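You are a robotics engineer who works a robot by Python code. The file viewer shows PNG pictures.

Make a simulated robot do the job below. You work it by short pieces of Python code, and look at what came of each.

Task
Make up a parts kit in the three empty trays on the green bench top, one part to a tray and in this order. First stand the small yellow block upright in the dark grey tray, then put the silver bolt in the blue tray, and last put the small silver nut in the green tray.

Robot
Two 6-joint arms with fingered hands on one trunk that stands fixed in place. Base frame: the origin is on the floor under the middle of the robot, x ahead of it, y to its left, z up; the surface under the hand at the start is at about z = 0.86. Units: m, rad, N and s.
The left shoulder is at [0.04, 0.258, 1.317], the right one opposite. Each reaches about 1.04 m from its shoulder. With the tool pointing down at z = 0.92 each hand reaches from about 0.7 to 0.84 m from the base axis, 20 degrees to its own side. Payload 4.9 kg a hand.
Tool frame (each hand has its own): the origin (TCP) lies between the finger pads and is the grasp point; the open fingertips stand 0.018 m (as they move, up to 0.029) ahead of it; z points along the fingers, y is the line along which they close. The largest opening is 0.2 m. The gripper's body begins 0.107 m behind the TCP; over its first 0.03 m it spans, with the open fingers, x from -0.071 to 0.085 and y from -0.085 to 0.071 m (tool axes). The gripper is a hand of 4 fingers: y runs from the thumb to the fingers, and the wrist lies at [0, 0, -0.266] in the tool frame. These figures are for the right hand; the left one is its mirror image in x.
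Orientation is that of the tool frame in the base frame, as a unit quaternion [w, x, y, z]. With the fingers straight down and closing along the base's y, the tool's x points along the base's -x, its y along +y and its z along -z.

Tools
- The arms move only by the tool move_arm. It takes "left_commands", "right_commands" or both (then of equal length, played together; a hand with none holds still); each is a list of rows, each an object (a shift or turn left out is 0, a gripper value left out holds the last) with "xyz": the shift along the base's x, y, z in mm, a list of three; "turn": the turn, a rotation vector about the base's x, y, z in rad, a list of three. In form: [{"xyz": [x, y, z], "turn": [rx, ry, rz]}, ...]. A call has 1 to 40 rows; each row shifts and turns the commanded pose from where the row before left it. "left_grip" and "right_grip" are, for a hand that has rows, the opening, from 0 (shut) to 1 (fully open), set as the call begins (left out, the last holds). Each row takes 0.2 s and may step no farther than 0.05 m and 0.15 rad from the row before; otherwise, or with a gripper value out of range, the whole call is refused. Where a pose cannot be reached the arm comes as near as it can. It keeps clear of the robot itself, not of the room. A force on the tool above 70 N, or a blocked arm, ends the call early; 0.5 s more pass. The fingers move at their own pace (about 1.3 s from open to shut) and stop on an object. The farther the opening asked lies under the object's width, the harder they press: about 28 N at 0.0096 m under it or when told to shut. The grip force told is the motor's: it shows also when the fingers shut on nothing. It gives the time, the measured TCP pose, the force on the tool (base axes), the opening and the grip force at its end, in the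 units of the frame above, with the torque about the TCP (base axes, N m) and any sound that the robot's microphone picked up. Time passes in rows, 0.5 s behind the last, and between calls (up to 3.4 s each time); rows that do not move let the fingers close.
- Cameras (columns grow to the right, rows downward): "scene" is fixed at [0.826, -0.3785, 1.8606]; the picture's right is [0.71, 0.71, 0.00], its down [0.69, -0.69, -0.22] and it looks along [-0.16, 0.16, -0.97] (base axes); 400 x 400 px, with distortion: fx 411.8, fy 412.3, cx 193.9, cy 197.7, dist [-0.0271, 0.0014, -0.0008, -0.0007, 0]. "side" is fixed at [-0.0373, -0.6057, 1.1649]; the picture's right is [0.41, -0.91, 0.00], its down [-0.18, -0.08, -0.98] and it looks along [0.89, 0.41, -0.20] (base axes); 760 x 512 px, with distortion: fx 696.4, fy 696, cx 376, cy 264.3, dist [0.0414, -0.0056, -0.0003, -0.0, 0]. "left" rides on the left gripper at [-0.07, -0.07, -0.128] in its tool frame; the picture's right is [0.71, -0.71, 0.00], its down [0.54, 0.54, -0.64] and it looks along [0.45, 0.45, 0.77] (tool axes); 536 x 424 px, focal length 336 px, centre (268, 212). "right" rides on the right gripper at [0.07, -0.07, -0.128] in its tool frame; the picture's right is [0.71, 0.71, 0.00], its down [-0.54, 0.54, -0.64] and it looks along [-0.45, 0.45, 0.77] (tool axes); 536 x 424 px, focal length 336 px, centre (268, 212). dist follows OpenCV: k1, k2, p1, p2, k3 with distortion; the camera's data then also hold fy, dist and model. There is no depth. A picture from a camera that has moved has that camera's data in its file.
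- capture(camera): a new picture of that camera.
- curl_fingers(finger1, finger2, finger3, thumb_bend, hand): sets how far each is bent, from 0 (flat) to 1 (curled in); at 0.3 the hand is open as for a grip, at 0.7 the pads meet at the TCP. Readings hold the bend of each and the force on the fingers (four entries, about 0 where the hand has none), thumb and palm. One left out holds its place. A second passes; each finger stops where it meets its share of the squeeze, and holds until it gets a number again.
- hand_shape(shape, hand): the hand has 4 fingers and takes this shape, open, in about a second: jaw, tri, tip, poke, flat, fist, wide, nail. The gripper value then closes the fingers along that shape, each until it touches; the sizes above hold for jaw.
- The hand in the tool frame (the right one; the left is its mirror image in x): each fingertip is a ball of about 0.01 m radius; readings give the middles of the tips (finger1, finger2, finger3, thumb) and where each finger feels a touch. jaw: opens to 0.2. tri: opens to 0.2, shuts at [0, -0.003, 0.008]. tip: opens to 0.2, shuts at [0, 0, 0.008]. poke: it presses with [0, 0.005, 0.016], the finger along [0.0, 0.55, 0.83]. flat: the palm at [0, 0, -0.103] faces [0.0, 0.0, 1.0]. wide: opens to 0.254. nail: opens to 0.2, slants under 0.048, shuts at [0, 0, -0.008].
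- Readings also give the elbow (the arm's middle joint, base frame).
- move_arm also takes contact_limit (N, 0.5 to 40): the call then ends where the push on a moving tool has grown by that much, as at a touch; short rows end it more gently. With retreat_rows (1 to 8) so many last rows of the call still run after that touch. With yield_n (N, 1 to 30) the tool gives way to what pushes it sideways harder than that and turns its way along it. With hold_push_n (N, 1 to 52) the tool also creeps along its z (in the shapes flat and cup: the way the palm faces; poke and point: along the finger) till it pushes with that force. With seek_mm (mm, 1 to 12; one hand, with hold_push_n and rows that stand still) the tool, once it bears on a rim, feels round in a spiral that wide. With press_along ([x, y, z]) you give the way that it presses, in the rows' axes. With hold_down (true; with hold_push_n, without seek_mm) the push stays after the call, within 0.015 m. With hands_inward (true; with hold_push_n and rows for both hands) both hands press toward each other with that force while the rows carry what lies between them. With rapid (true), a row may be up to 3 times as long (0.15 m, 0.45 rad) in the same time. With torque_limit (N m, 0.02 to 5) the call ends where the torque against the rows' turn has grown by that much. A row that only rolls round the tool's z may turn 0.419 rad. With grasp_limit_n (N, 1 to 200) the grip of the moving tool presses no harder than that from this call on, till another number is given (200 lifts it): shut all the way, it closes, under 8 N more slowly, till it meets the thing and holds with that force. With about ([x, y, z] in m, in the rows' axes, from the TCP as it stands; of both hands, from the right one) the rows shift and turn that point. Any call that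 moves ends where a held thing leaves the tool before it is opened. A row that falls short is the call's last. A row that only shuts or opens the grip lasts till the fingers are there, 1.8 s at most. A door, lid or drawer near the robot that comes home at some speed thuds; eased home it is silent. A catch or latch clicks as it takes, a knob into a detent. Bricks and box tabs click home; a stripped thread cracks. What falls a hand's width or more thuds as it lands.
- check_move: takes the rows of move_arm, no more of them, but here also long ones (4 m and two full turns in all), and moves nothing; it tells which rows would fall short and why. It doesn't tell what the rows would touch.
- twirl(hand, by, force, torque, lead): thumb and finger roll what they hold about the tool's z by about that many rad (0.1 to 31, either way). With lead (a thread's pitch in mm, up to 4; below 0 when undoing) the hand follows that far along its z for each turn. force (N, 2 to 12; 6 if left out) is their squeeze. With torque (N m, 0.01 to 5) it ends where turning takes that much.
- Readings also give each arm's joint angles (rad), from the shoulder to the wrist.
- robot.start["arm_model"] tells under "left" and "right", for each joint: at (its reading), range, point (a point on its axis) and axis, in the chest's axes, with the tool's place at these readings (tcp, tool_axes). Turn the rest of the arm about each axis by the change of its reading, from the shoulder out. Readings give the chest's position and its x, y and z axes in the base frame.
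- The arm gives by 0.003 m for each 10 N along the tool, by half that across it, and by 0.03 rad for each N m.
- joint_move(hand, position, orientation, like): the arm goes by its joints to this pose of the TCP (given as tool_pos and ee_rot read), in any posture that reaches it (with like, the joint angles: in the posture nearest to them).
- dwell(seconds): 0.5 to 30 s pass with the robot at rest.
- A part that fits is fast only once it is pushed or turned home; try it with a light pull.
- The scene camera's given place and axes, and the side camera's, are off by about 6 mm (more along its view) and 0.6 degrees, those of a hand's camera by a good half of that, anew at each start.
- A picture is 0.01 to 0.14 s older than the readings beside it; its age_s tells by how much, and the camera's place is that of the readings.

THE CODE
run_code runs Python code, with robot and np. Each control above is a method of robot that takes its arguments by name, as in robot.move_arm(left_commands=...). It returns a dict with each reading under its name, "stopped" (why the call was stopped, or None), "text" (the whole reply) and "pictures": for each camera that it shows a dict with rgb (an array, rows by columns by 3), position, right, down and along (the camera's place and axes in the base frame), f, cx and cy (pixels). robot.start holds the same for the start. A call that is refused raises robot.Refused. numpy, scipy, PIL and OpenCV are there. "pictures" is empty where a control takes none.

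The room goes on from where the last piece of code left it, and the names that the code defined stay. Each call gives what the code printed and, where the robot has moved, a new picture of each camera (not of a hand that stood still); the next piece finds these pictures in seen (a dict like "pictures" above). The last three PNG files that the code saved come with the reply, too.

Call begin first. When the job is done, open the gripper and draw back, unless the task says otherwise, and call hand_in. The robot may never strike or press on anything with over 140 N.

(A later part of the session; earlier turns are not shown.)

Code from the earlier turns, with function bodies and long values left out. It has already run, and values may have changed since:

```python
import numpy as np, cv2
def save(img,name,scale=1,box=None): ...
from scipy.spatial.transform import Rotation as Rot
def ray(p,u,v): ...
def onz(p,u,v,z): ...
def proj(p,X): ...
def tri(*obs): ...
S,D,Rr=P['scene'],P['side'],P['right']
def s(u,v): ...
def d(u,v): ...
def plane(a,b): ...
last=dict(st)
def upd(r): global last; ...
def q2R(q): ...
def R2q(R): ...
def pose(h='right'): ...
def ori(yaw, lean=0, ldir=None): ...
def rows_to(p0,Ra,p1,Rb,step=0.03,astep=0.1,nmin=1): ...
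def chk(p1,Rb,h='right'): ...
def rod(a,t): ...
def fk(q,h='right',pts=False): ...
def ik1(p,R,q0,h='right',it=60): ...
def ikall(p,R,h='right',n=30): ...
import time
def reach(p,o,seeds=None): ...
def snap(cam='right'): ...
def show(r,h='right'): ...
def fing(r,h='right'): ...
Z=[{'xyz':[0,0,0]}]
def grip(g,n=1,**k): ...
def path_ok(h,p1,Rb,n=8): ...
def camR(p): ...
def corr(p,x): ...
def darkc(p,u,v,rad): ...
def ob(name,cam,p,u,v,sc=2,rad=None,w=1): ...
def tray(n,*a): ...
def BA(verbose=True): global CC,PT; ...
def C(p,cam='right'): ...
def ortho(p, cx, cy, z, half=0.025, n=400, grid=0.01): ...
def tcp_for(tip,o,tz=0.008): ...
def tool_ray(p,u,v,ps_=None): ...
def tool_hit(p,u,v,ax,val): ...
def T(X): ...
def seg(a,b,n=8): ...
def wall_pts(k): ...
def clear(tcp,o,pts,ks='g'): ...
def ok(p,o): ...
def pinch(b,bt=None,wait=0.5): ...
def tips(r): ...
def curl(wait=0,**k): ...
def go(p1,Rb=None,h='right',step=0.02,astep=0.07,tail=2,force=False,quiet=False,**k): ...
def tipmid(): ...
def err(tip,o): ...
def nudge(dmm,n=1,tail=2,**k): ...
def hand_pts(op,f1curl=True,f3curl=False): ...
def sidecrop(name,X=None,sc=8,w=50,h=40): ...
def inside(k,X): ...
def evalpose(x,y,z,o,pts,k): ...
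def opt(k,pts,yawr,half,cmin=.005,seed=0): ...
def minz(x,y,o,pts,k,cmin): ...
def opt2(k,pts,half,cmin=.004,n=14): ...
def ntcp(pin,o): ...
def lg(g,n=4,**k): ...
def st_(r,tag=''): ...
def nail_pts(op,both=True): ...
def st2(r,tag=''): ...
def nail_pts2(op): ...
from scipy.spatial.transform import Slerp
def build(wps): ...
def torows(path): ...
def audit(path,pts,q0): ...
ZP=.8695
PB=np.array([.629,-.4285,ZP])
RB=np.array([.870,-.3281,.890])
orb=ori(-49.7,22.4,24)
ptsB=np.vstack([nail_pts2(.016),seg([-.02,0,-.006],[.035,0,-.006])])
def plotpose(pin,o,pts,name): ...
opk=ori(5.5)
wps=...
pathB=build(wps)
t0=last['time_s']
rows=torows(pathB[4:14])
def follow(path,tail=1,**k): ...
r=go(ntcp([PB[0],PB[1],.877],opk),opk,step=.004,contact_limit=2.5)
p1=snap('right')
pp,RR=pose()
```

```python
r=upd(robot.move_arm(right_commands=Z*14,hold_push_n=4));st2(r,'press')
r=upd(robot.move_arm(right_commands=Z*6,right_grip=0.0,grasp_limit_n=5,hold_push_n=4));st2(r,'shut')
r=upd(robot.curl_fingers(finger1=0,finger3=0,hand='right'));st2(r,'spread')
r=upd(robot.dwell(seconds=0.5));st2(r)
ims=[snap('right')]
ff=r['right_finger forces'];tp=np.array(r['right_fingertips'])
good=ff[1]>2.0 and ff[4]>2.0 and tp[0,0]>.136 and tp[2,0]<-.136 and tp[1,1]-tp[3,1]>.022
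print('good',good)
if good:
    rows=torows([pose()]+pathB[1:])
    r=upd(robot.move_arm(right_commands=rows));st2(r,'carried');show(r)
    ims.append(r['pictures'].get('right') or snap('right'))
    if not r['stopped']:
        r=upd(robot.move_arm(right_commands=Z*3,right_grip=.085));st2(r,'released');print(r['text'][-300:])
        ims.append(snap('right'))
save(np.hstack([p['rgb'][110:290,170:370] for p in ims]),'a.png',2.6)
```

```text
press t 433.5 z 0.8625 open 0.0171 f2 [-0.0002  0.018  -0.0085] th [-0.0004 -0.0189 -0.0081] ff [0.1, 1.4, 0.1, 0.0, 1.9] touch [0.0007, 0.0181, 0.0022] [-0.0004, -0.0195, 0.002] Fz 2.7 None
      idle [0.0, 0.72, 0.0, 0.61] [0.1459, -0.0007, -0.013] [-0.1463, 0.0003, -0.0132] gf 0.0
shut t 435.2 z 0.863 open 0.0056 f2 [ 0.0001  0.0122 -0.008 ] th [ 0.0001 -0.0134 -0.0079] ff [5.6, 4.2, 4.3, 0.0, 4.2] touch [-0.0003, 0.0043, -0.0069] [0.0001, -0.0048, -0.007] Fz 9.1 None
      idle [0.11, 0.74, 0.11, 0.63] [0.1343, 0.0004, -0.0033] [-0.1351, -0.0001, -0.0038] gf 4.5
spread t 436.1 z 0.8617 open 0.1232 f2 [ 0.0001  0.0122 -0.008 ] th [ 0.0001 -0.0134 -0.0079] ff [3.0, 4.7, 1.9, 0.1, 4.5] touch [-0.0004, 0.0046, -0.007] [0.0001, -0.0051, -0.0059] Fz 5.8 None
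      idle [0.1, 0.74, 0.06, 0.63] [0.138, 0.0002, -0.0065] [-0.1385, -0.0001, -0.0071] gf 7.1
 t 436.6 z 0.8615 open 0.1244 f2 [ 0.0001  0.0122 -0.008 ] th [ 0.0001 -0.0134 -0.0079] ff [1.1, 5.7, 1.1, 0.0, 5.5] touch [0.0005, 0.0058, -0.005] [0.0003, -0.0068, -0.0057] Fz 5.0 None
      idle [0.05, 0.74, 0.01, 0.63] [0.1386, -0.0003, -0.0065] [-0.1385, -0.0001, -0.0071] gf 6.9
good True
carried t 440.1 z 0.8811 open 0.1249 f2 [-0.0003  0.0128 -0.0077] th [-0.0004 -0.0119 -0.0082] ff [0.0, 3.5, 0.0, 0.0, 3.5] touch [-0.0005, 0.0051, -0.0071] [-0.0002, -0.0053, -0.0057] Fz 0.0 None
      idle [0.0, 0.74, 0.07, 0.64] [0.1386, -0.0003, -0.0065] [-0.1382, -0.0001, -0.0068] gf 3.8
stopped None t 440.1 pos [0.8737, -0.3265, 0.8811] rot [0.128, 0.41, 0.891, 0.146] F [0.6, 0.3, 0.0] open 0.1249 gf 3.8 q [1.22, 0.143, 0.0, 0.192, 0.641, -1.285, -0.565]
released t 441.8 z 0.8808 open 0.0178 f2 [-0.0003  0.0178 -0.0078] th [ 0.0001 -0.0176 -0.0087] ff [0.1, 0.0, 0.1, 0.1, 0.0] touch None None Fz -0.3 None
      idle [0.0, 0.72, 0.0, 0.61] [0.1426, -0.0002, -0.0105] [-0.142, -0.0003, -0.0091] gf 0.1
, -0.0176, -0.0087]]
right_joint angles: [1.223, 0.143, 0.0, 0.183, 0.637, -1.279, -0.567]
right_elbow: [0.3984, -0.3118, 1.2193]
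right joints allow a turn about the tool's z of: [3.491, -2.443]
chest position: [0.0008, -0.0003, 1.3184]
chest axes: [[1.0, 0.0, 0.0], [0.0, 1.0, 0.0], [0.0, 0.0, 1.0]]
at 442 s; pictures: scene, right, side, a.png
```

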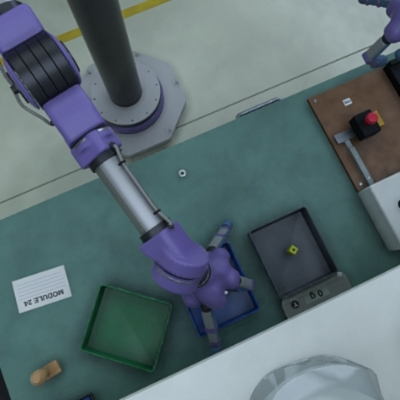

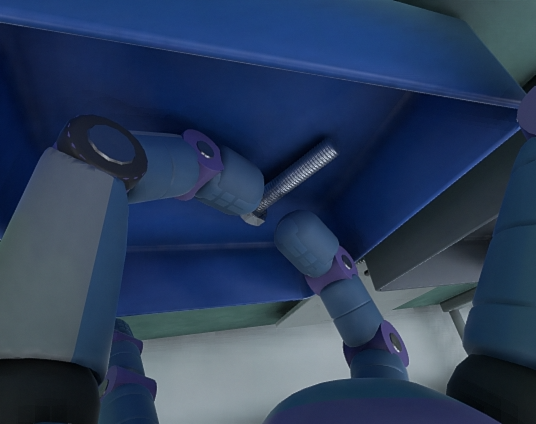

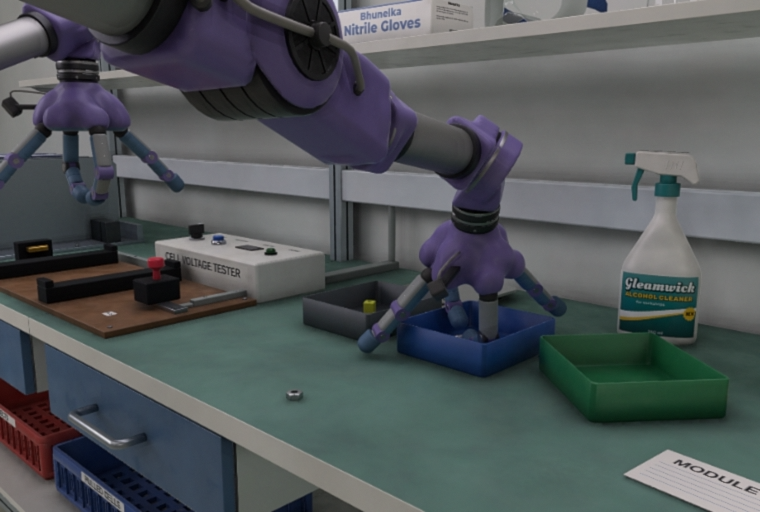

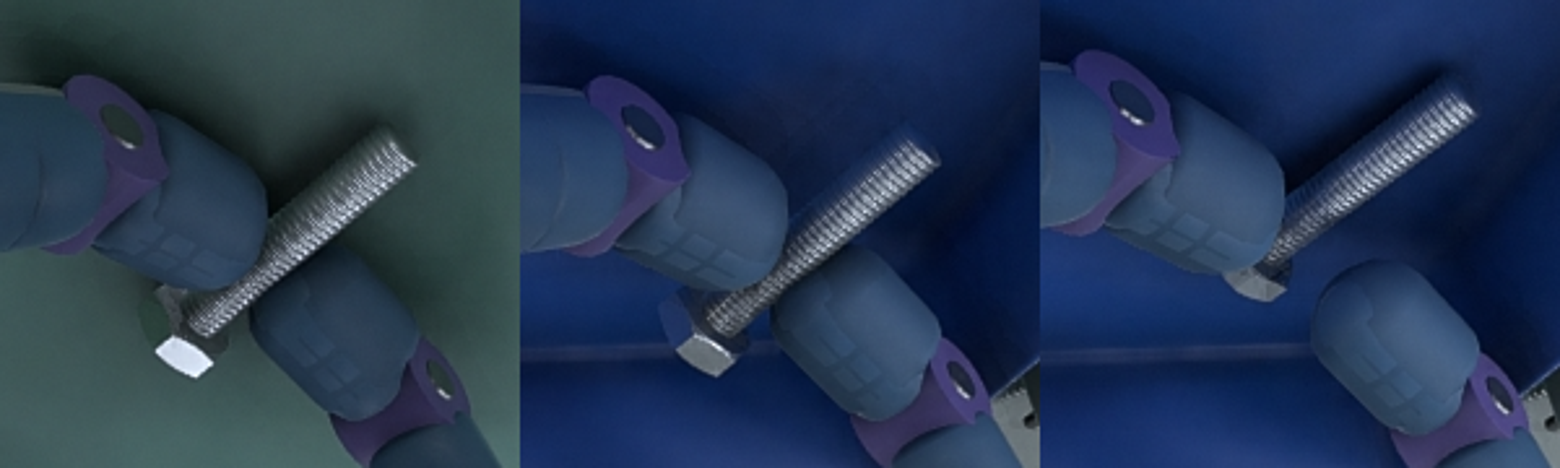

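```python
r=nudge([-1,0,20],n=4,tail=0);r=nudge([-8,-2,35],n=3,tail=1)
p=snap('right');save(p['rgb'],'a.png',2)
t=time.time()
opt2('n',nail_pts2(.025),.02,cmin=.006,n=24);print(time.time()-t)
for yaw in(2,-58):
    for L in (0,2):
        o=ori(yaw,L,0);print(yaw,L,[ (z,None if reach(ntcp([.6105,-.2077,z],o),o) is None else reach(ntcp([.6105,-.2077,z],o),o).round(2).tolist()) for z in(.869,.885,.90,.915)])
```

```text
stopped None t 443.1 pos [0.8739, -0.3252, 0.9008] rot [0.128, 0.411, 0.891, 0.145] F [0.2, 0.2, 1.1] open 0.0176 gf 0.0 q [1.138, 0.147, 0.0, 0.398, 0.688, -1.436, -0.473]
stopped None t 444.4 pos [0.8649, -0.3298, 0.935] rot [0.129, 0.411, 0.891, 0.145] F [-0.8, 0.0, 0.2] open 0.0176 gf 0.1 q [1.054, 0.157, 0.0, 0.637, 0.766, -1.628, -0.354]
n 0.8869 xy [ 0.7899 -0.5157] yaw -41.2 lean 12.2 az 20.4
n 0.8877 xy [ 0.7819 -0.5173] yaw -45.1 lean 7.6 az -9.3
n 0.8878 xy [ 0.7799 -0.5183] yaw -47.4 lean 7.1 az -20.2
n 0.8878 xy [ 0.781  -0.5174] yaw -45.2 lean 7.3 az -13.8
n 0.8881 xy [ 0.7778 -0.5173] yaw -48.9 lean 6.6 az -27.5
32.45749378204346
2 0 [(0.869, [0.46, -0.12, 0.0, 1.52, 0.96, -2.61, -0.53]), (0.885, [0.47, -0.12, 0.0, 1.54, 1.03, -2.7, -0.45]), (0.9, [0.49, -0.12, 0.0, 1.56, 1.12, -2.8, -0.36]), (0.915, None)]
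2 2 [(0.869, [0.43, -0.12, 0.0, 1.56, 0.91, -2.56, -0.58]), (0.885, [0.45, -0.13, 0.0, 1.58, 0.97, -2.64, -0.51]), (0.9, [0.46, -0.13, 0.0, 1.59, 1.04, -2.73, -0.44]), (0.915, [0.48, -0.13, 0.0, 1.61, 1.14, -2.83, -0.34])]
-58 0 [(0.869, [0.46, -0.12, 0.0, 1.52, 0.96, -2.61, 0.52]), (0.885, [0.47, -0.12, 0.0, 1.54, 1.03, -2.7, 0.6]), (0.9, [0.49, -0.12, 0.0, 1.56, 1.12, -2.8, 0.68]), (0.915, None)]
-58 2 [(0.869, [0.43, -0.12, 0.0, 1.56, 0.91, -2.56, 0.47]), (0.885, [0.45, -0.13, 0.0, 1.58, 0.97, -2.64, 0.54]), (0.9, [0.46, -0.13, 0.0, 1.59, 1.04, -2.73, 0.61]), (0.915, [0.48, -0.13, 0.0, 1.61, 1.14, -2.83, 0.71])]
at 444 s; pictures: scene, right, side, a.png
```

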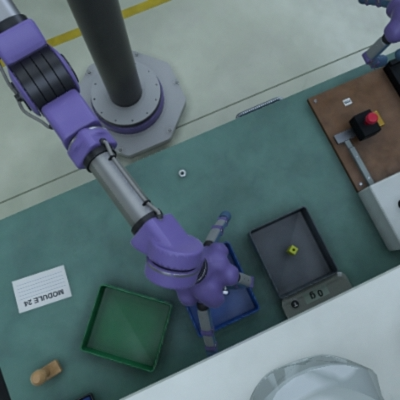

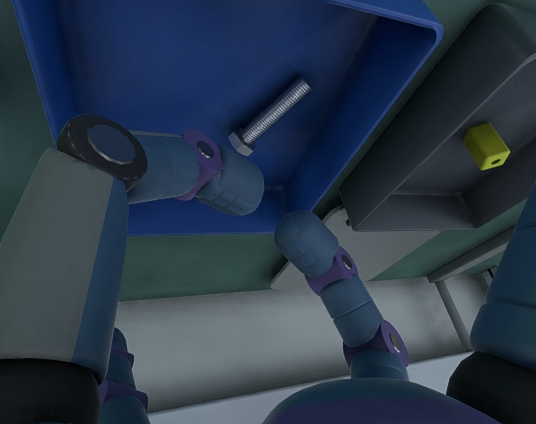

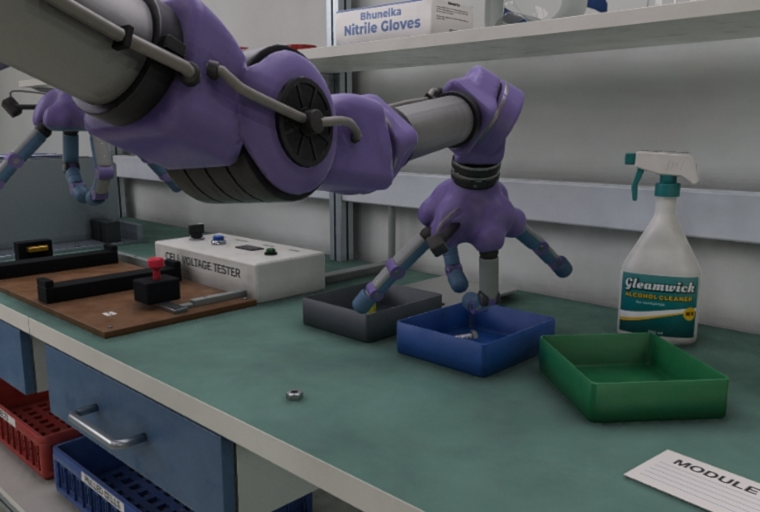

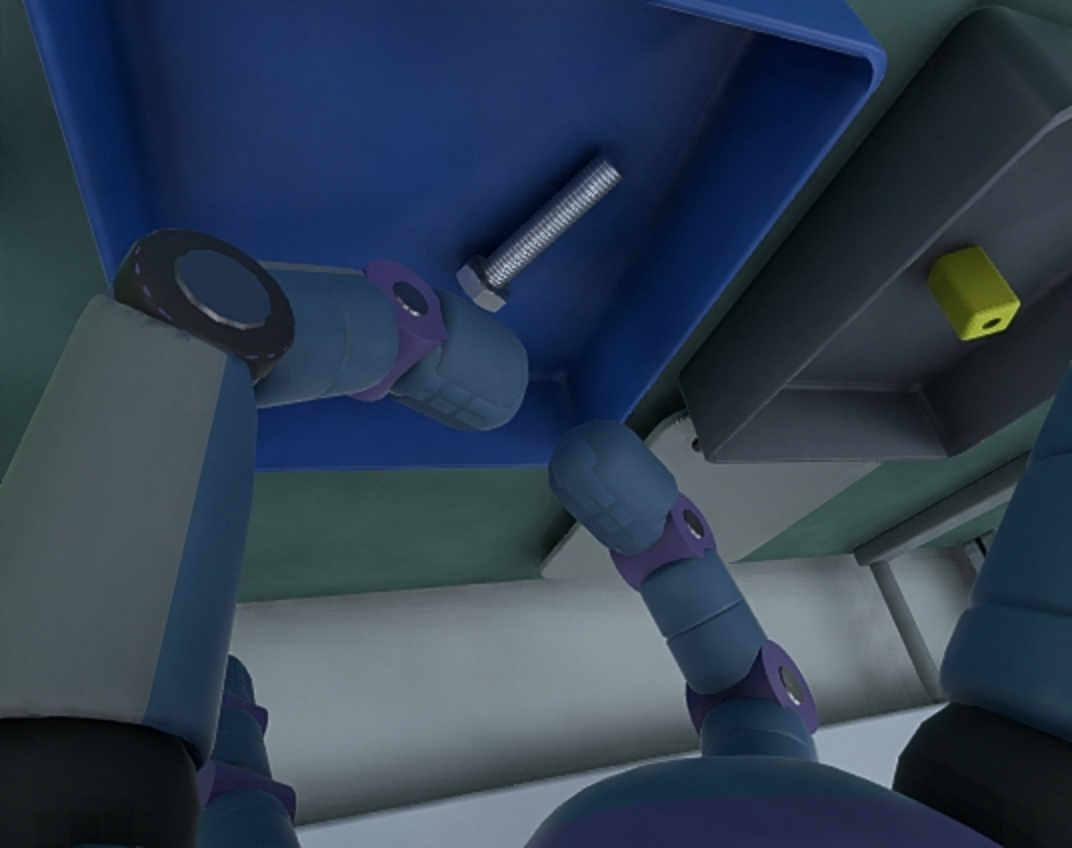

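```python
Dc=C(D,'side');print('bottle base',onz(Dc,620,335,.86),onz(Dc,660,344,.86),onz(Dc,697,342,.86))
PN=np.array([.6105,-.2077,ZP]);opn=ori(-58)
RN=np.array([.7899,-.5157,.889]);orn=ori(-41.2,12.2,20.4)
def nutpath(PN,opn,yaw):
    wps=[(PN,opn,0),(PN+[0,0,.008],opn,1),(PN+[.002,0,.022],ori(yaw,1.5,0),1),(np.array([.645,-.25,.925]),ori(yaw+3,5,0),2),(np.array([.68,-.31,.942]),ori(yaw+6,8,10),2),
         (RN+[-.004,.006,.053],orn,6),(RN+[0,0,.03],orn,1),(RN+[0,0,.01],orn,1),(RN,orn,1)]
    return build(wps)
pathN=nutpath(PN,opn,-58);ptsN=nail_pts2(.025)
audit(pathN,ptsN,[0.46,-0.12,0.0,1.52,0.96,-2.61,0.52])
plotpose(RN,orn,ptsN,'b.png')
print(ntcp(RN,orn)+orn.apply([-.146,0,-.013]))
```

```text
bottle base [ 1.0311 -0.5196  0.86  ] [ 1.0083 -0.5756  0.86  ] [ 1.0408 -0.623   0.86  ]
0 [ 0.61  -0.208  0.878] wall 0.075 floor 0.000 step 0.008 0.000 ik 0.0000 [ 0.46 -0.12  0.    1.53  0.99 -2.66  0.56]
1 [ 0.612 -0.208  0.892] wall 0.073 floor 0.009 step 0.014 0.026 ik 0.0000 [ 0.46 -0.12  0.    1.57  1.01 -2.68  0.58]
2 [ 0.629 -0.229  0.908] wall 0.049 floor 0.021 step 0.032 0.040 ik 0.0000 [ 0.5  -0.07  0.    1.56  1.06 -2.68  0.55]
3 [ 0.645 -0.25   0.925] wall 0.034 floor 0.036 step 0.032 0.040 ik 0.0000 [ 0.54 -0.02  0.    1.55  1.1  -2.66  0.51]
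4 [ 0.663 -0.28   0.934] wall 0.024 floor 0.048 step 0.036 0.038 ik 0.0000 [ 0.58  0.06  0.    1.51  1.13 -2.59  0.42]
5 [ 0.68  -0.31   0.942] wall 0.025 floor 0.056 step 0.036 0.038 ik 0.0000 [ 0.62  0.13  0.    1.46  1.15 -2.52  0.33]
6 [ 0.698 -0.343  0.942] wall 0.032 floor 0.061 step 0.038 0.034 ik 0.0000 [ 0.66  0.19  0.    1.37  1.13 -2.42  0.2 ]
7 [ 0.715 -0.377  0.942] wall 0.031 floor 0.060 step 0.038 0.034 ik 0.0000 [ 0.71  0.25  0.    1.28  1.12 -2.32  0.07]
8 [ 0.733 -0.41   0.942] wall 0.028 floor 0.059 step 0.038 0.034 ik 0.0000 [ 0.76  0.3   0.    1.16  1.09 -2.22 -0.07]
9 [ 0.751 -0.443  0.942] wall 0.028 floor 0.059 step 0.038 0.034 ik 0.0000 [ 0.84  0.33  0.    1.02  1.05 -2.12 -0.22]
10 [ 0.768 -0.476  0.942] wall 0.018 floor 0.058 step 0.038 0.034 ik 0.0001 [ 0.93  0.36  0.    0.85  0.99 -2.   -0.38]
11 [ 0.786 -0.51   0.942] wall 0.021 floor 0.057 step 0.038 0.034 ik 0.0000 [ 1.06  0.39  0.    0.6   0.9  -1.85 -0.58]
12 [ 0.79  -0.516  0.919] wall 0.025 floor 0.034 step 0.024 0.000 ik 0.0000 [ 1.11  0.38  0.    0.46  0.83 -1.73 -0.67]
13 [ 0.79  -0.516  0.899] wall 0.012 floor 0.014 step 0.020 0.000 ik 0.0000 [ 1.13  0.37  0.    0.38  0.79 -1.64 -0.72]
14 [ 0.79  -0.516  0.889] wall 0.007 floor 0.004 step 0.010 0.000 ik 0.0000 [ 1.15  0.37  0.    0.31  0.76 -1.59 -0.76]
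[ 0.8973 -0.6128  0.9086]
at 444 s; pictures: b.png
```

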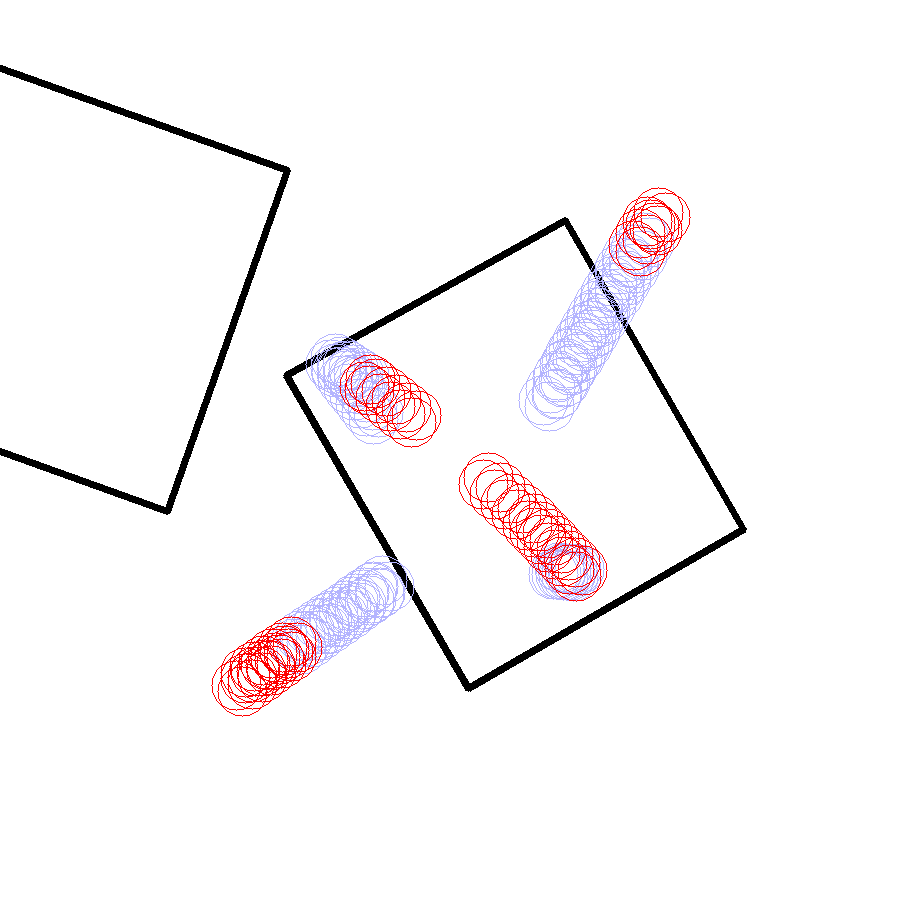

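```python
r=nudge([-5,0,10],n=1,tail=0)
r=go(pathN[12][0]+[0,0,.01],orn,step=.025)
r=grip(.125,2)
p=snap('right')
im=p['rgb'].copy()
cv2.polylines(im,[np.round(proj(C(p),np.array([PT['n%d'%i] for i in(1,2,3,4)]))).astype(np.int32)],True,(255,0,0),1)
save(im,'c.png',2)
r=go(pathN[13][0],orn,step=.008,contact_limit=2)
r=go(pathN[-1][0],orn,step=.003,contact_limit=1.5);fing(r);print(r.get('right_touch'),pathN[-1][0])
sidecrop('b.png',X=RN,sc=3.5,w=170,h=100)
save(snap('scene')['rgb'],'a.png',5,(50,220,230,400))
```

```text
stopped None t 445.0 pos [0.8591, -0.328, 0.9465] rot [0.131, 0.411, 0.89, 0.146] F [0.7, -0.3, 0.4] open 0.0176 gf 0.2 q [1.028, 0.161, 0.0, 0.712, 0.792, -1.686, -0.316]
stopped None t 447.0 pos [0.7896, -0.51, 0.9421] rot [0.078, 0.35, 0.931, 0.07] F [0.1, 0.9, 0.2] open 0.0176 gf 0.1 q [1.086, 0.386, 0.0, 0.583, 0.904, -1.862, -0.576]
stopped None t 449.6 pos [0.7904, -0.5139, 0.912] rot [0.077, 0.35, 0.931, 0.069] F [0.6, -0.6, -0.5] open 0.0254 gf 0.1 q [1.107, 0.38, 0.0, 0.469, 0.838, -1.74, -0.66]
stopped None t 452.4 pos [0.791, -0.5152, 0.8827] rot [0.081, 0.349, 0.931, 0.071] F [0.6, 0.3, 0.1] open 0.0254 gf 0.0 q [1.14, 0.374, 0.0, 0.335, 0.773, -1.6, -0.752]
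nail open 0.0254 bend [0.0, 0.71, 0.0, 0.6] tips [[0.1462, -0.0004, -0.014], [0.0002, 0.0215, -0.0083], [-0.1457, -0.0004, -0.0138], [0.0002, -0.0216, -0.0081]] ff [0.0, 0.0, 0.1, 0.1, 0.0, 0.1] gf 0.0
None [ 0.7915 -0.5151  0.8812]
at 452 s; pictures: scene, right, side, c.png, b.png, a.png
```

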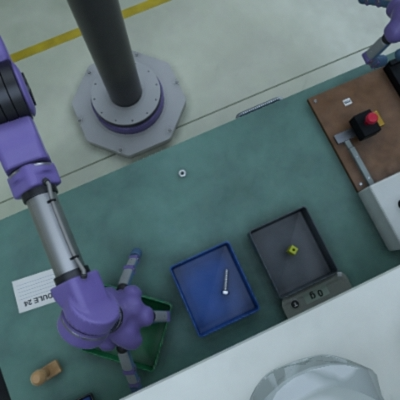

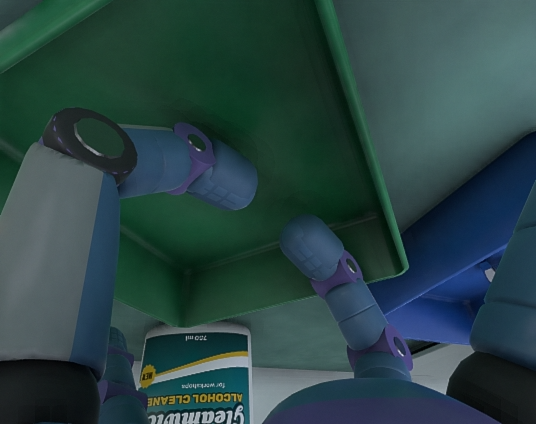

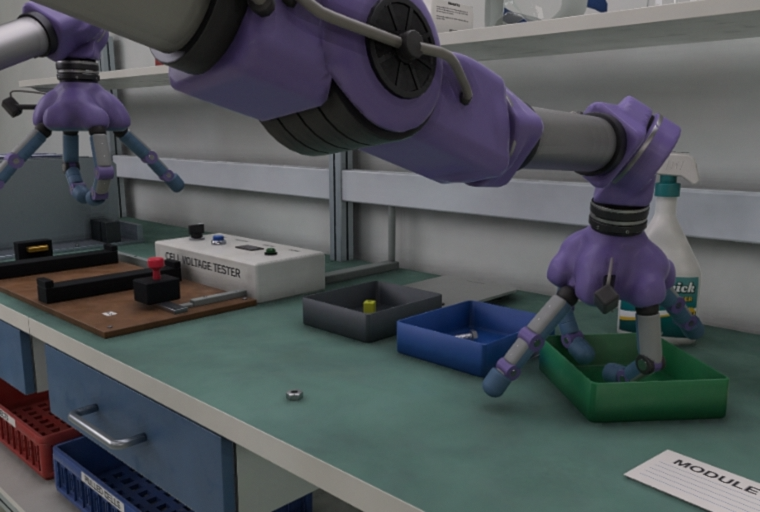

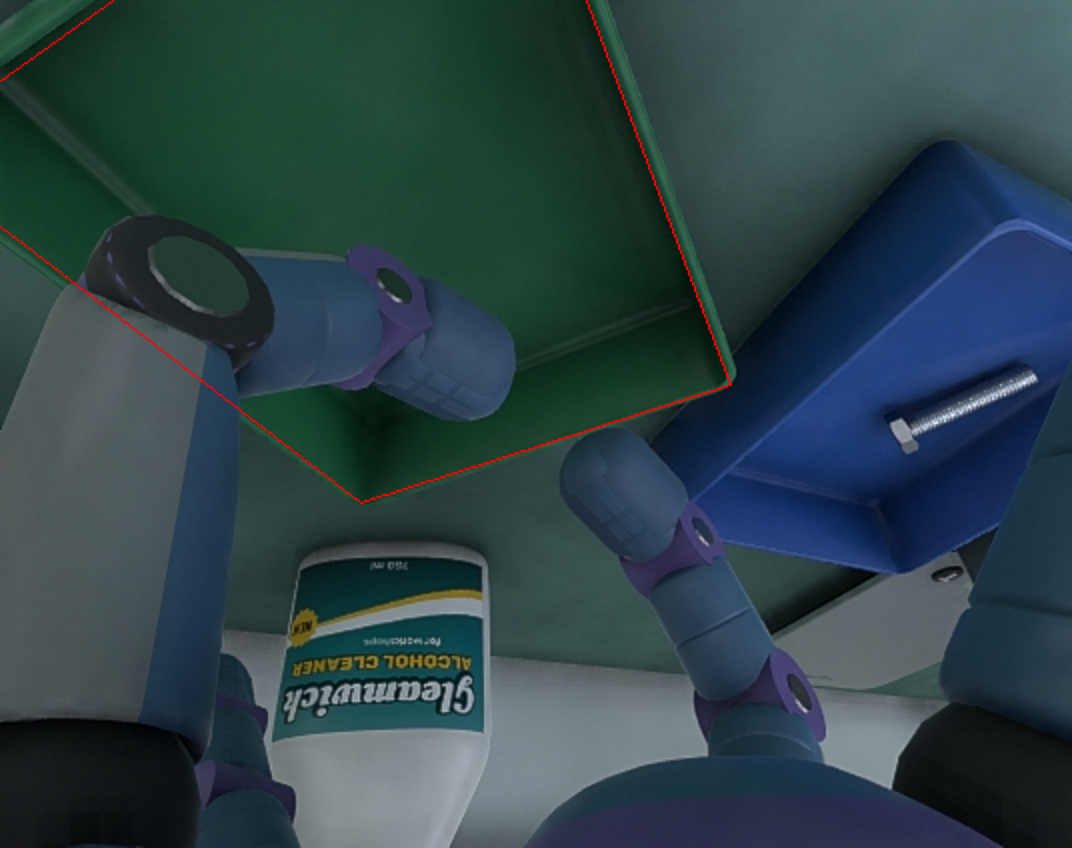

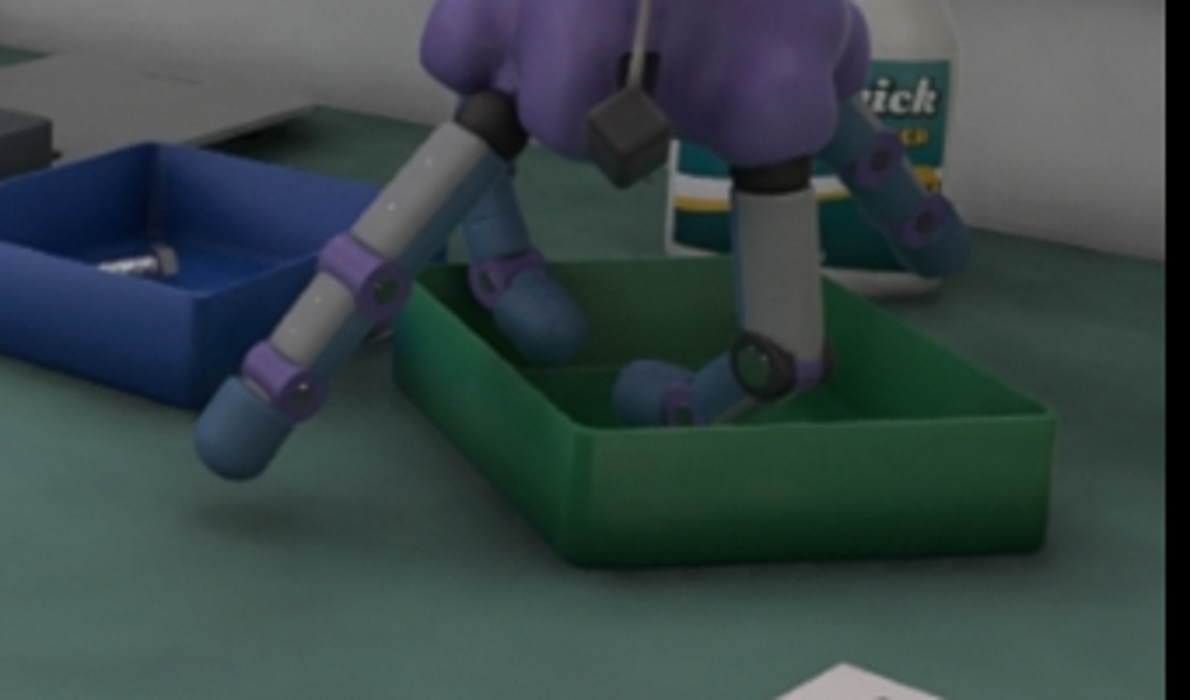

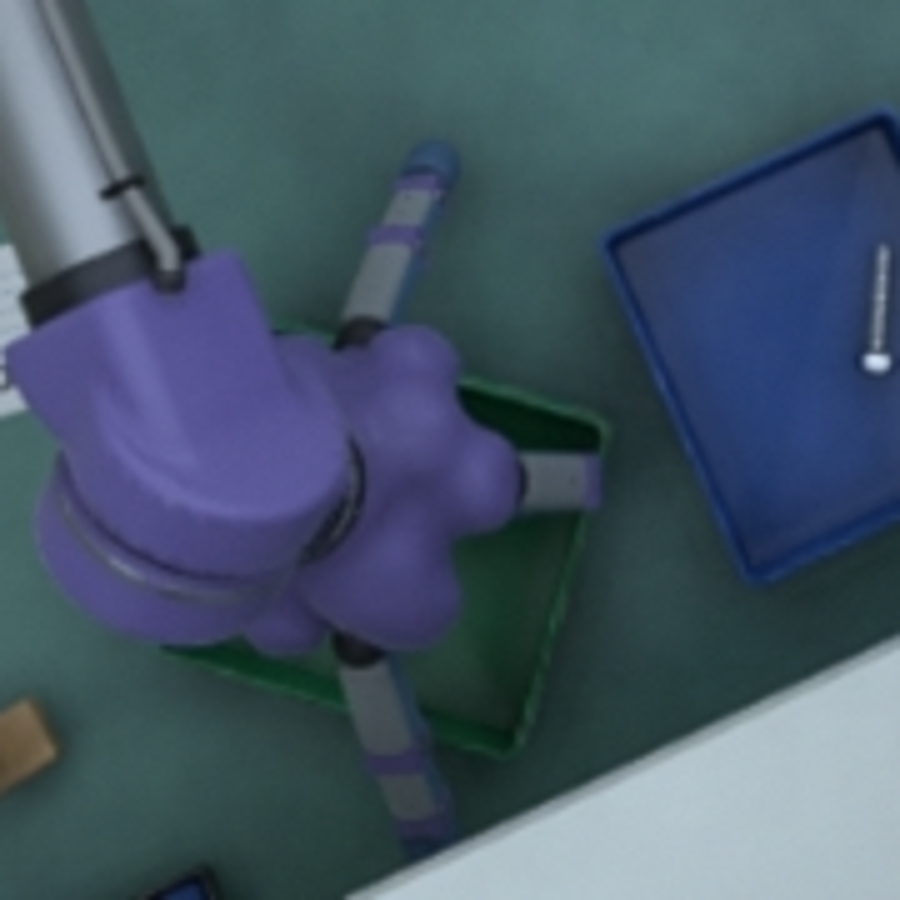

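```python
r=follow(pathN[14:3:-1]);show(r)
r=grip(.14,2)
r=follow(pathN[3:1:-1]);show(r);print(r['right_elbow'])
p1=snap('right')
save(ortho(C(p1),PN[0],PN[1],.868,.02,600),'a.png')
sidecrop('b.png',X=PN,sc=5,w=100,h=70)
```

```text
stopped None t 455.1 pos [0.6456, -0.2498, 0.9157] rot [0.042, 0.464, 0.884, 0.02] F [-0.1, 0.0, -0.1] open 0.0256 gf 0.1 q [0.538, -0.023, 0.0, 1.552, 1.082, -2.651, 0.503]
stopped None t 456.8 pos [0.6138, -0.208, 0.8845] rot [0.013, 0.483, 0.876, 0.005] F [-0.5, 0.3, 0.3] open 0.0289 gf 0.1 q [0.466, -0.126, 0.0, 1.569, 1.007, -2.686, 0.572]
[0.2356, -0.2097, 0.9999]
at 457 s; pictures: scene, right, side, a.png, b.png
```

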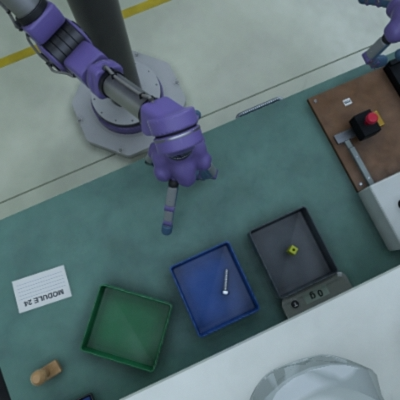

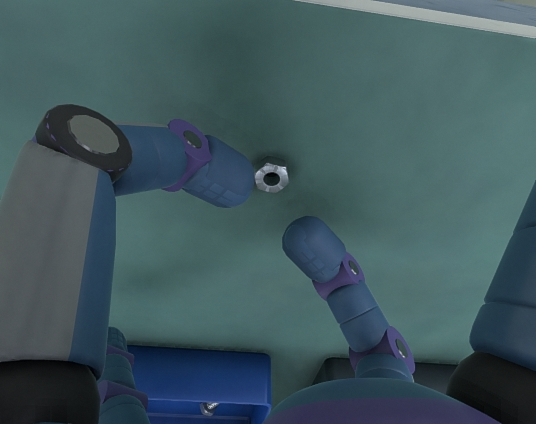

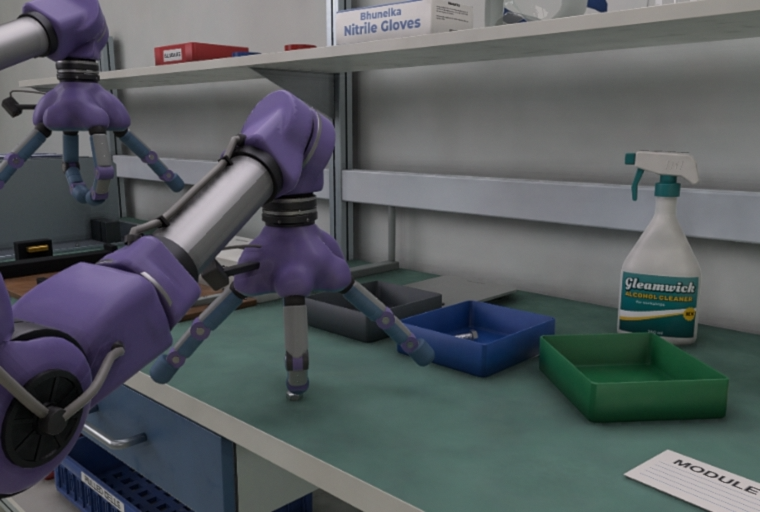

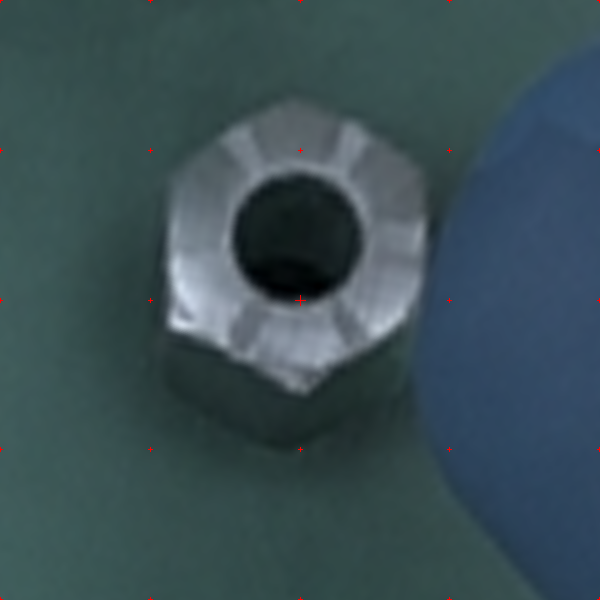

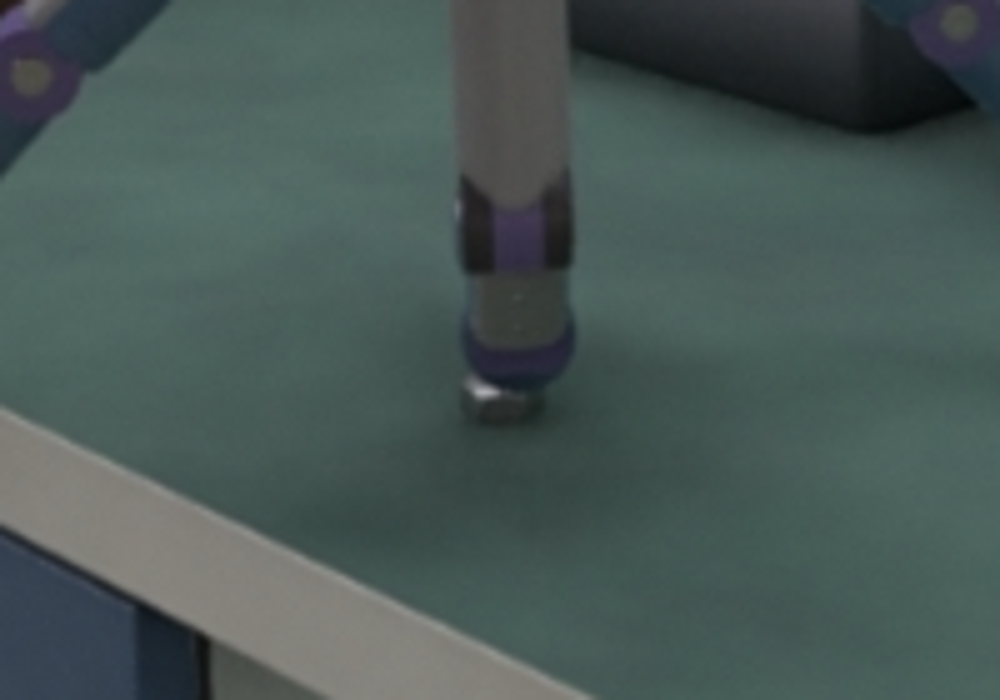

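```python
opn=ori(-58.5)
r=go(ntcp([.6108,-.2073,.876],opn),opn,step=.004,contact_limit=2.5)
p1=snap('right');pp,RR=pose();print(pp)
save(np.hstack([ortho(C(p1),pp[0],pp[1],z,.025,600) for z in(.868,.871)]),'a.png')
sidecrop('b.png',X=PN,sc=10,w=50,h=40)
save(p1['rgb'][120:280,180:380],'c.png',4)
```

```text
stopped None t 458.3 pos [0.6108, -0.2079, 0.8674] rot [-0.003, 0.489, 0.872, 0.0] F [0.4, 0.0, -0.2] open 0.0289 gf 0.1 q [0.464, -0.117, 0.0, 1.527, 1.002, -2.66, 0.574]
[ 0.6108 -0.2079  0.8674]
at 458 s; pictures: scene, right, side, a.png, b.png, c.png
```

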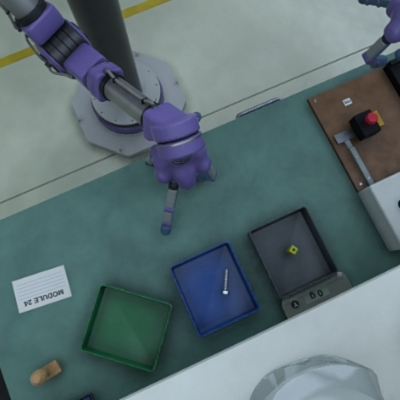

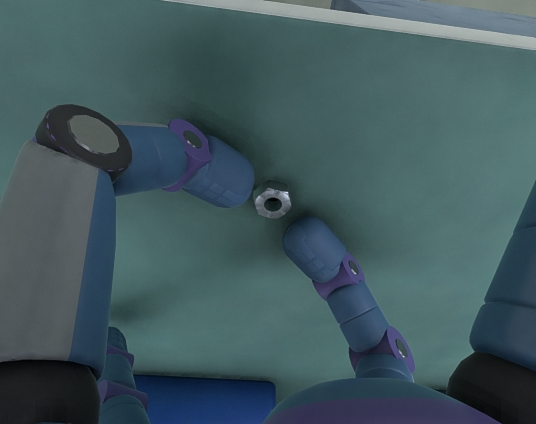

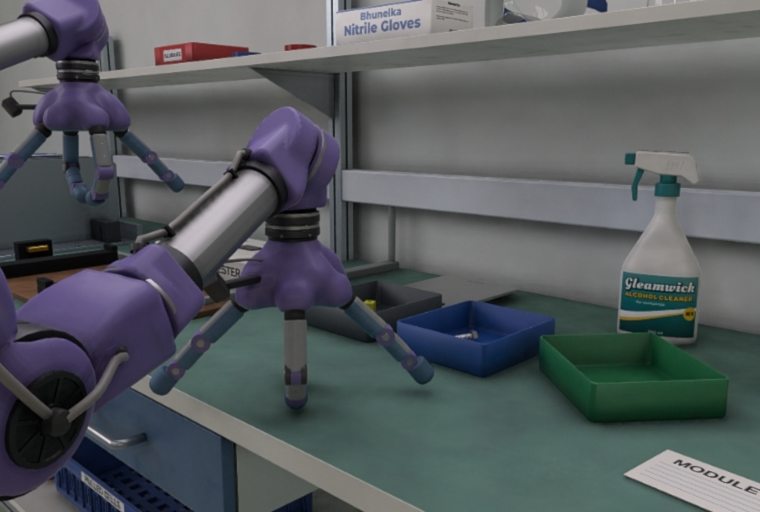

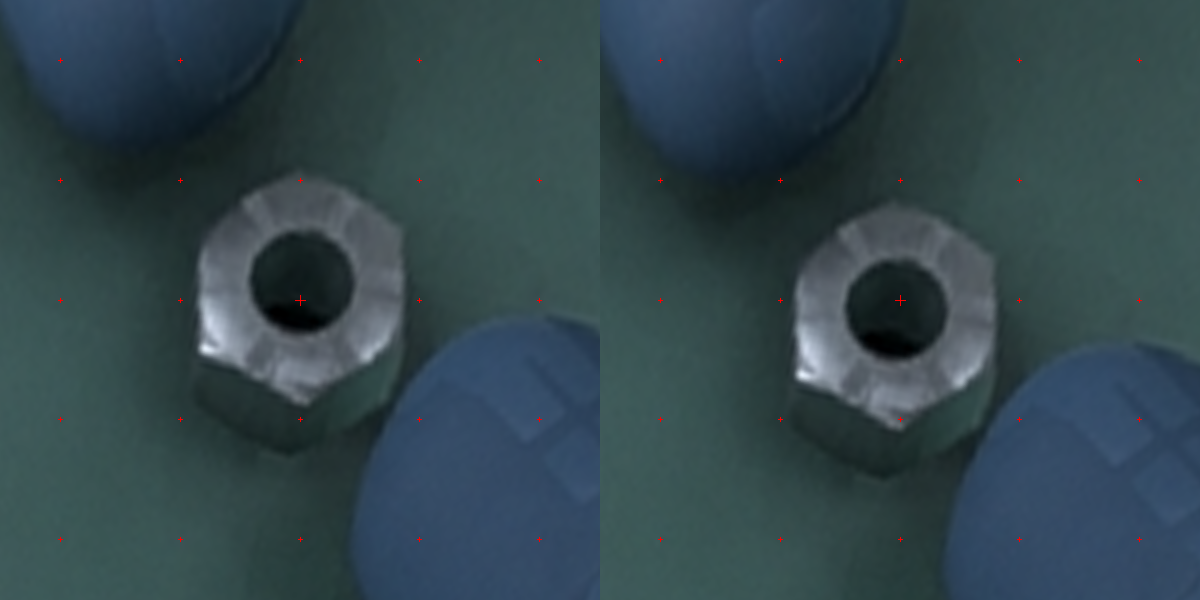

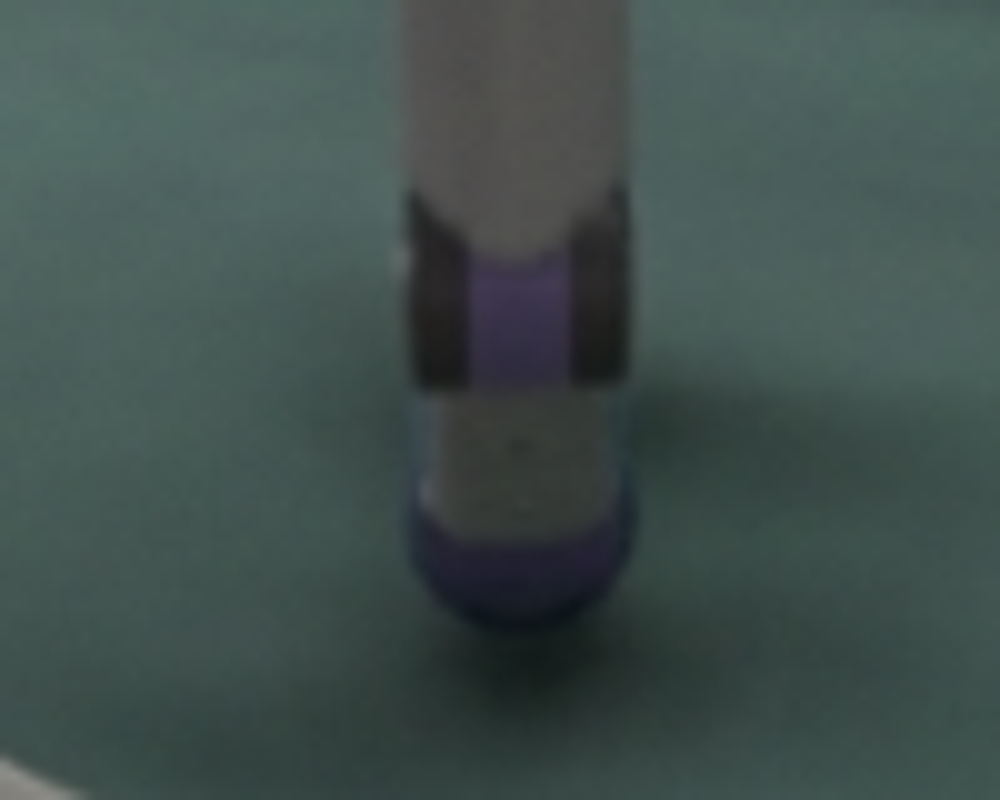

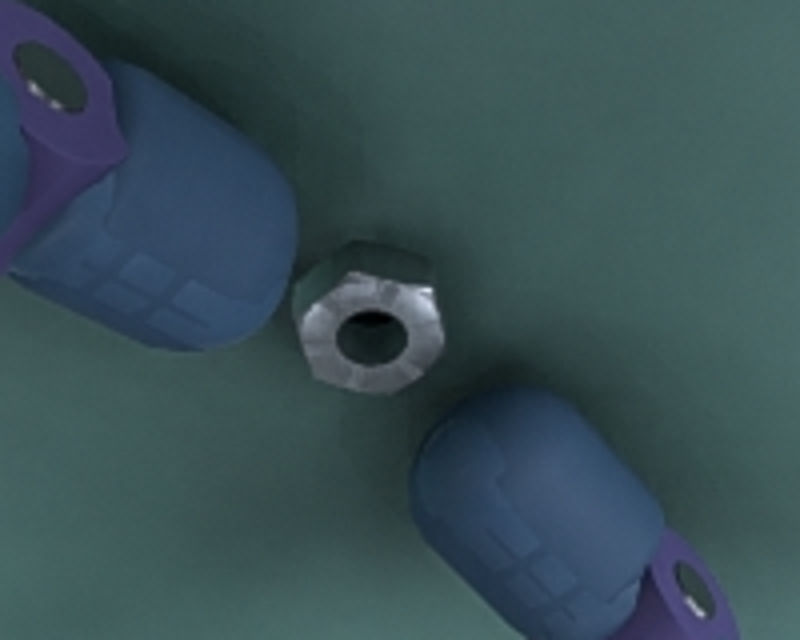

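```python
r=nudge([-.3,.8,0],tail=1)
def nailgrip():
    r=upd(robot.move_arm(right_commands=Z*14,hold_push_n=4));st2(r,'press')
    r=upd(robot.move_arm(right_commands=Z*6,right_grip=0.0,grasp_limit_n=5,hold_push_n=4));st2(r,'shut')
    r=upd(robot.curl_fingers(finger1=0,finger3=0,hand='right'));st2(r,'spread')
    r=upd(robot.dwell(seconds=0.5));st2(r)
    return r
r=nailgrip()
ims=[snap('right')]
r=nudge([0,0,4],tail=1);st2(r,'up');ims.append(snap('right'))
for i in range(4):
    r=upd(robot.dwell(seconds=2));st2(r)
    tc=r.get('right_touch')
    if i in(1,):ims.append(snap('right'))
    if not tc or tc[1] is None:break
ims.append(snap('right'))
save(np.hstack([p['rgb'][150:270,215:335] for p in ims]),'a.png',3.3)
```

```text
stopped None t 458.8 pos [0.6108, -0.2078, 0.8674] rot [-0.003, 0.489, 0.872, 0.0] F [-0.7, -0.6, 1.0] open 0.0289 gf 0.0 q [0.464, -0.117, 0.0, 1.527, 1.0, -2.66, 0.572]
press t 462.1 z 0.862 open 0.0268 f2 [-0.0003  0.0233 -0.008 ] th [-0.0003 -0.0235 -0.0079] ff [0.0, 2.5, 0.1, 0.0, 2.9] touch [-0.0009, 0.0218, 0.0018] [-0.0006, -0.0222, 0.0019] Fz 5.6 None
      idle [0.0, 0.71, 0.0, 0.6] [0.1462, -0.0004, -0.014] [-0.1457, -0.0004, -0.0138] gf 0.0
shut t 463.8 z 0.8618 open 0.0135 f2 [-0.0006  0.0167 -0.0087] th [-0.0004 -0.0151 -0.0081] ff [0.0, 3.8, 2.8, 0.0, 3.8] touch [-0.0005, 0.0088, -0.0061] [-0.0006, -0.0064, -0.0069] Fz 2.2 None
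      idle [0.18, 0.73, 0.11, 0.62] [0.1282, 0.0002, -0.0003] [-0.1373, 0.0, -0.0058] gf 5.0
spread t 464.8 z 0.8614 open 0.113 f2 [-0.0006  0.0167 -0.0087] th [-0.0004 -0.0151 -0.0081] ff [0.1, 4.2, 2.1, 0.0, 4.9] touch [-0.0007, 0.008, -0.007] [0.0005, -0.0081, -0.0064] Fz 2.9 None
      idle [0.19, 0.73, 0.11, 0.62] [0.1269, 0.0, -0.0001] [-0.1375, 0.0005, -0.0059] gf 5.9
 t 465.3 z 0.8614 open 0.1126 f2 [-0.0006  0.0167 -0.0087] th [-0.0004 -0.0151 -0.0081] ff [0.0, 4.2, 2.2, 0.1, 4.9] touch [0.0, 0.0089, -0.0065] [0.0001, -0.0072, -0.0063] Fz 4.4 None
      idle [0.19, 0.73, 0.11, 0.62] [0.1269, 0.0, -0.0001] [-0.1375, 0.0005, -0.0059] gf 5.7
stopped None t 465.8 pos [0.6091, -0.2069, 0.8637] rot [-0.001, 0.49, 0.872, -0.001] F [-0.2, 0.0, 0.7] open 0.1132 gf 3.8 q [0.457, -0.122, 0.0, 1.527, 0.972, -2.634, 0.55]
up t 465.8 z 0.8637 open 0.1132 f2 [-0.0006  0.0167 -0.0087] th [-0.0004 -0.0151 -0.0081] ff [0.0, 3.8, 0.2, 0.0, 3.6] touch [-0.0002, 0.0084, -0.0073] [0.0005, -0.0069, -0.0049] Fz 0.7 None
      idle [0.19, 0.73, 0.11, 0.62] [0.1269, 0.0, -0.0001] [-0.137, 0.0007, -0.0057] gf 3.8
 t 467.8 z 0.8637 open 0.1166 f2 [-0.0006  0.0167 -0.0087] th [-0.0004 -0.0151 -0.0081] ff [0.0, 3.7, 0.0, 0.0, 3.8] touch [0.0007, 0.0091, -0.0066] [-0.0002, -0.0069, -0.0055] Fz 0.1 None
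      idle [0.16, 0.73, 0.0, 0.62] [0.131, 0.0001, -0.0022] [-0.1407, 0.0003, -0.0084] gf 3.6
 t 469.8 z 0.8646 open 0.1166 f2 [-0.0006  0.0167 -0.0087] th [-0.0004 -0.0151 -0.0081] ff [0.0, 3.7, 0.0, 0.0, 3.6] touch [-0.0002, 0.0089, -0.0073] [-0.0006, -0.0071, -0.0062] Fz -0.2 None
      idle [0.16, 0.73, 0.0, 0.62] [0.131, 0.0001, -0.0022] [-0.1407, 0.0003, -0.0084] gf 3.6
 t 471.8 z 0.8646 open 0.1166 f2 [-0.0006  0.0167 -0.0087] th [-0.0004 -0.0151 -0.0081] ff [0.1, 3.7, 0.1, 0.0, 3.7] touch [0.0001, 0.0081, -0.0072] [-0.0001, -0.0069, -0.006] Fz 0.4 None
      idle [0.16, 0.73, 0.0, 0.62] [0.131, 0.0001, -0.0022] [-0.1407, 0.0003, -0.0084] gf 3.2
 t 473.8 z 0.8646 open 0.1166 f2 [-0.0006  0.0167 -0.0087] th [-0.0004 -0.0151 -0.0081] ff [0.1, 3.7, 0.1, 0.0, 3.7] touch [-0.0005, 0.0094, -0.0073] [0.0, -0.0073, -0.0062] Fz 0.1 None
      idle [0.16, 0.73, 0.0, 0.62] [0.131, 0.0001, -0.0022] [-0.1407, 0.0003, -0.0084] gf 3.7
at 474 s; pictures: scene, right, side, a.png
```

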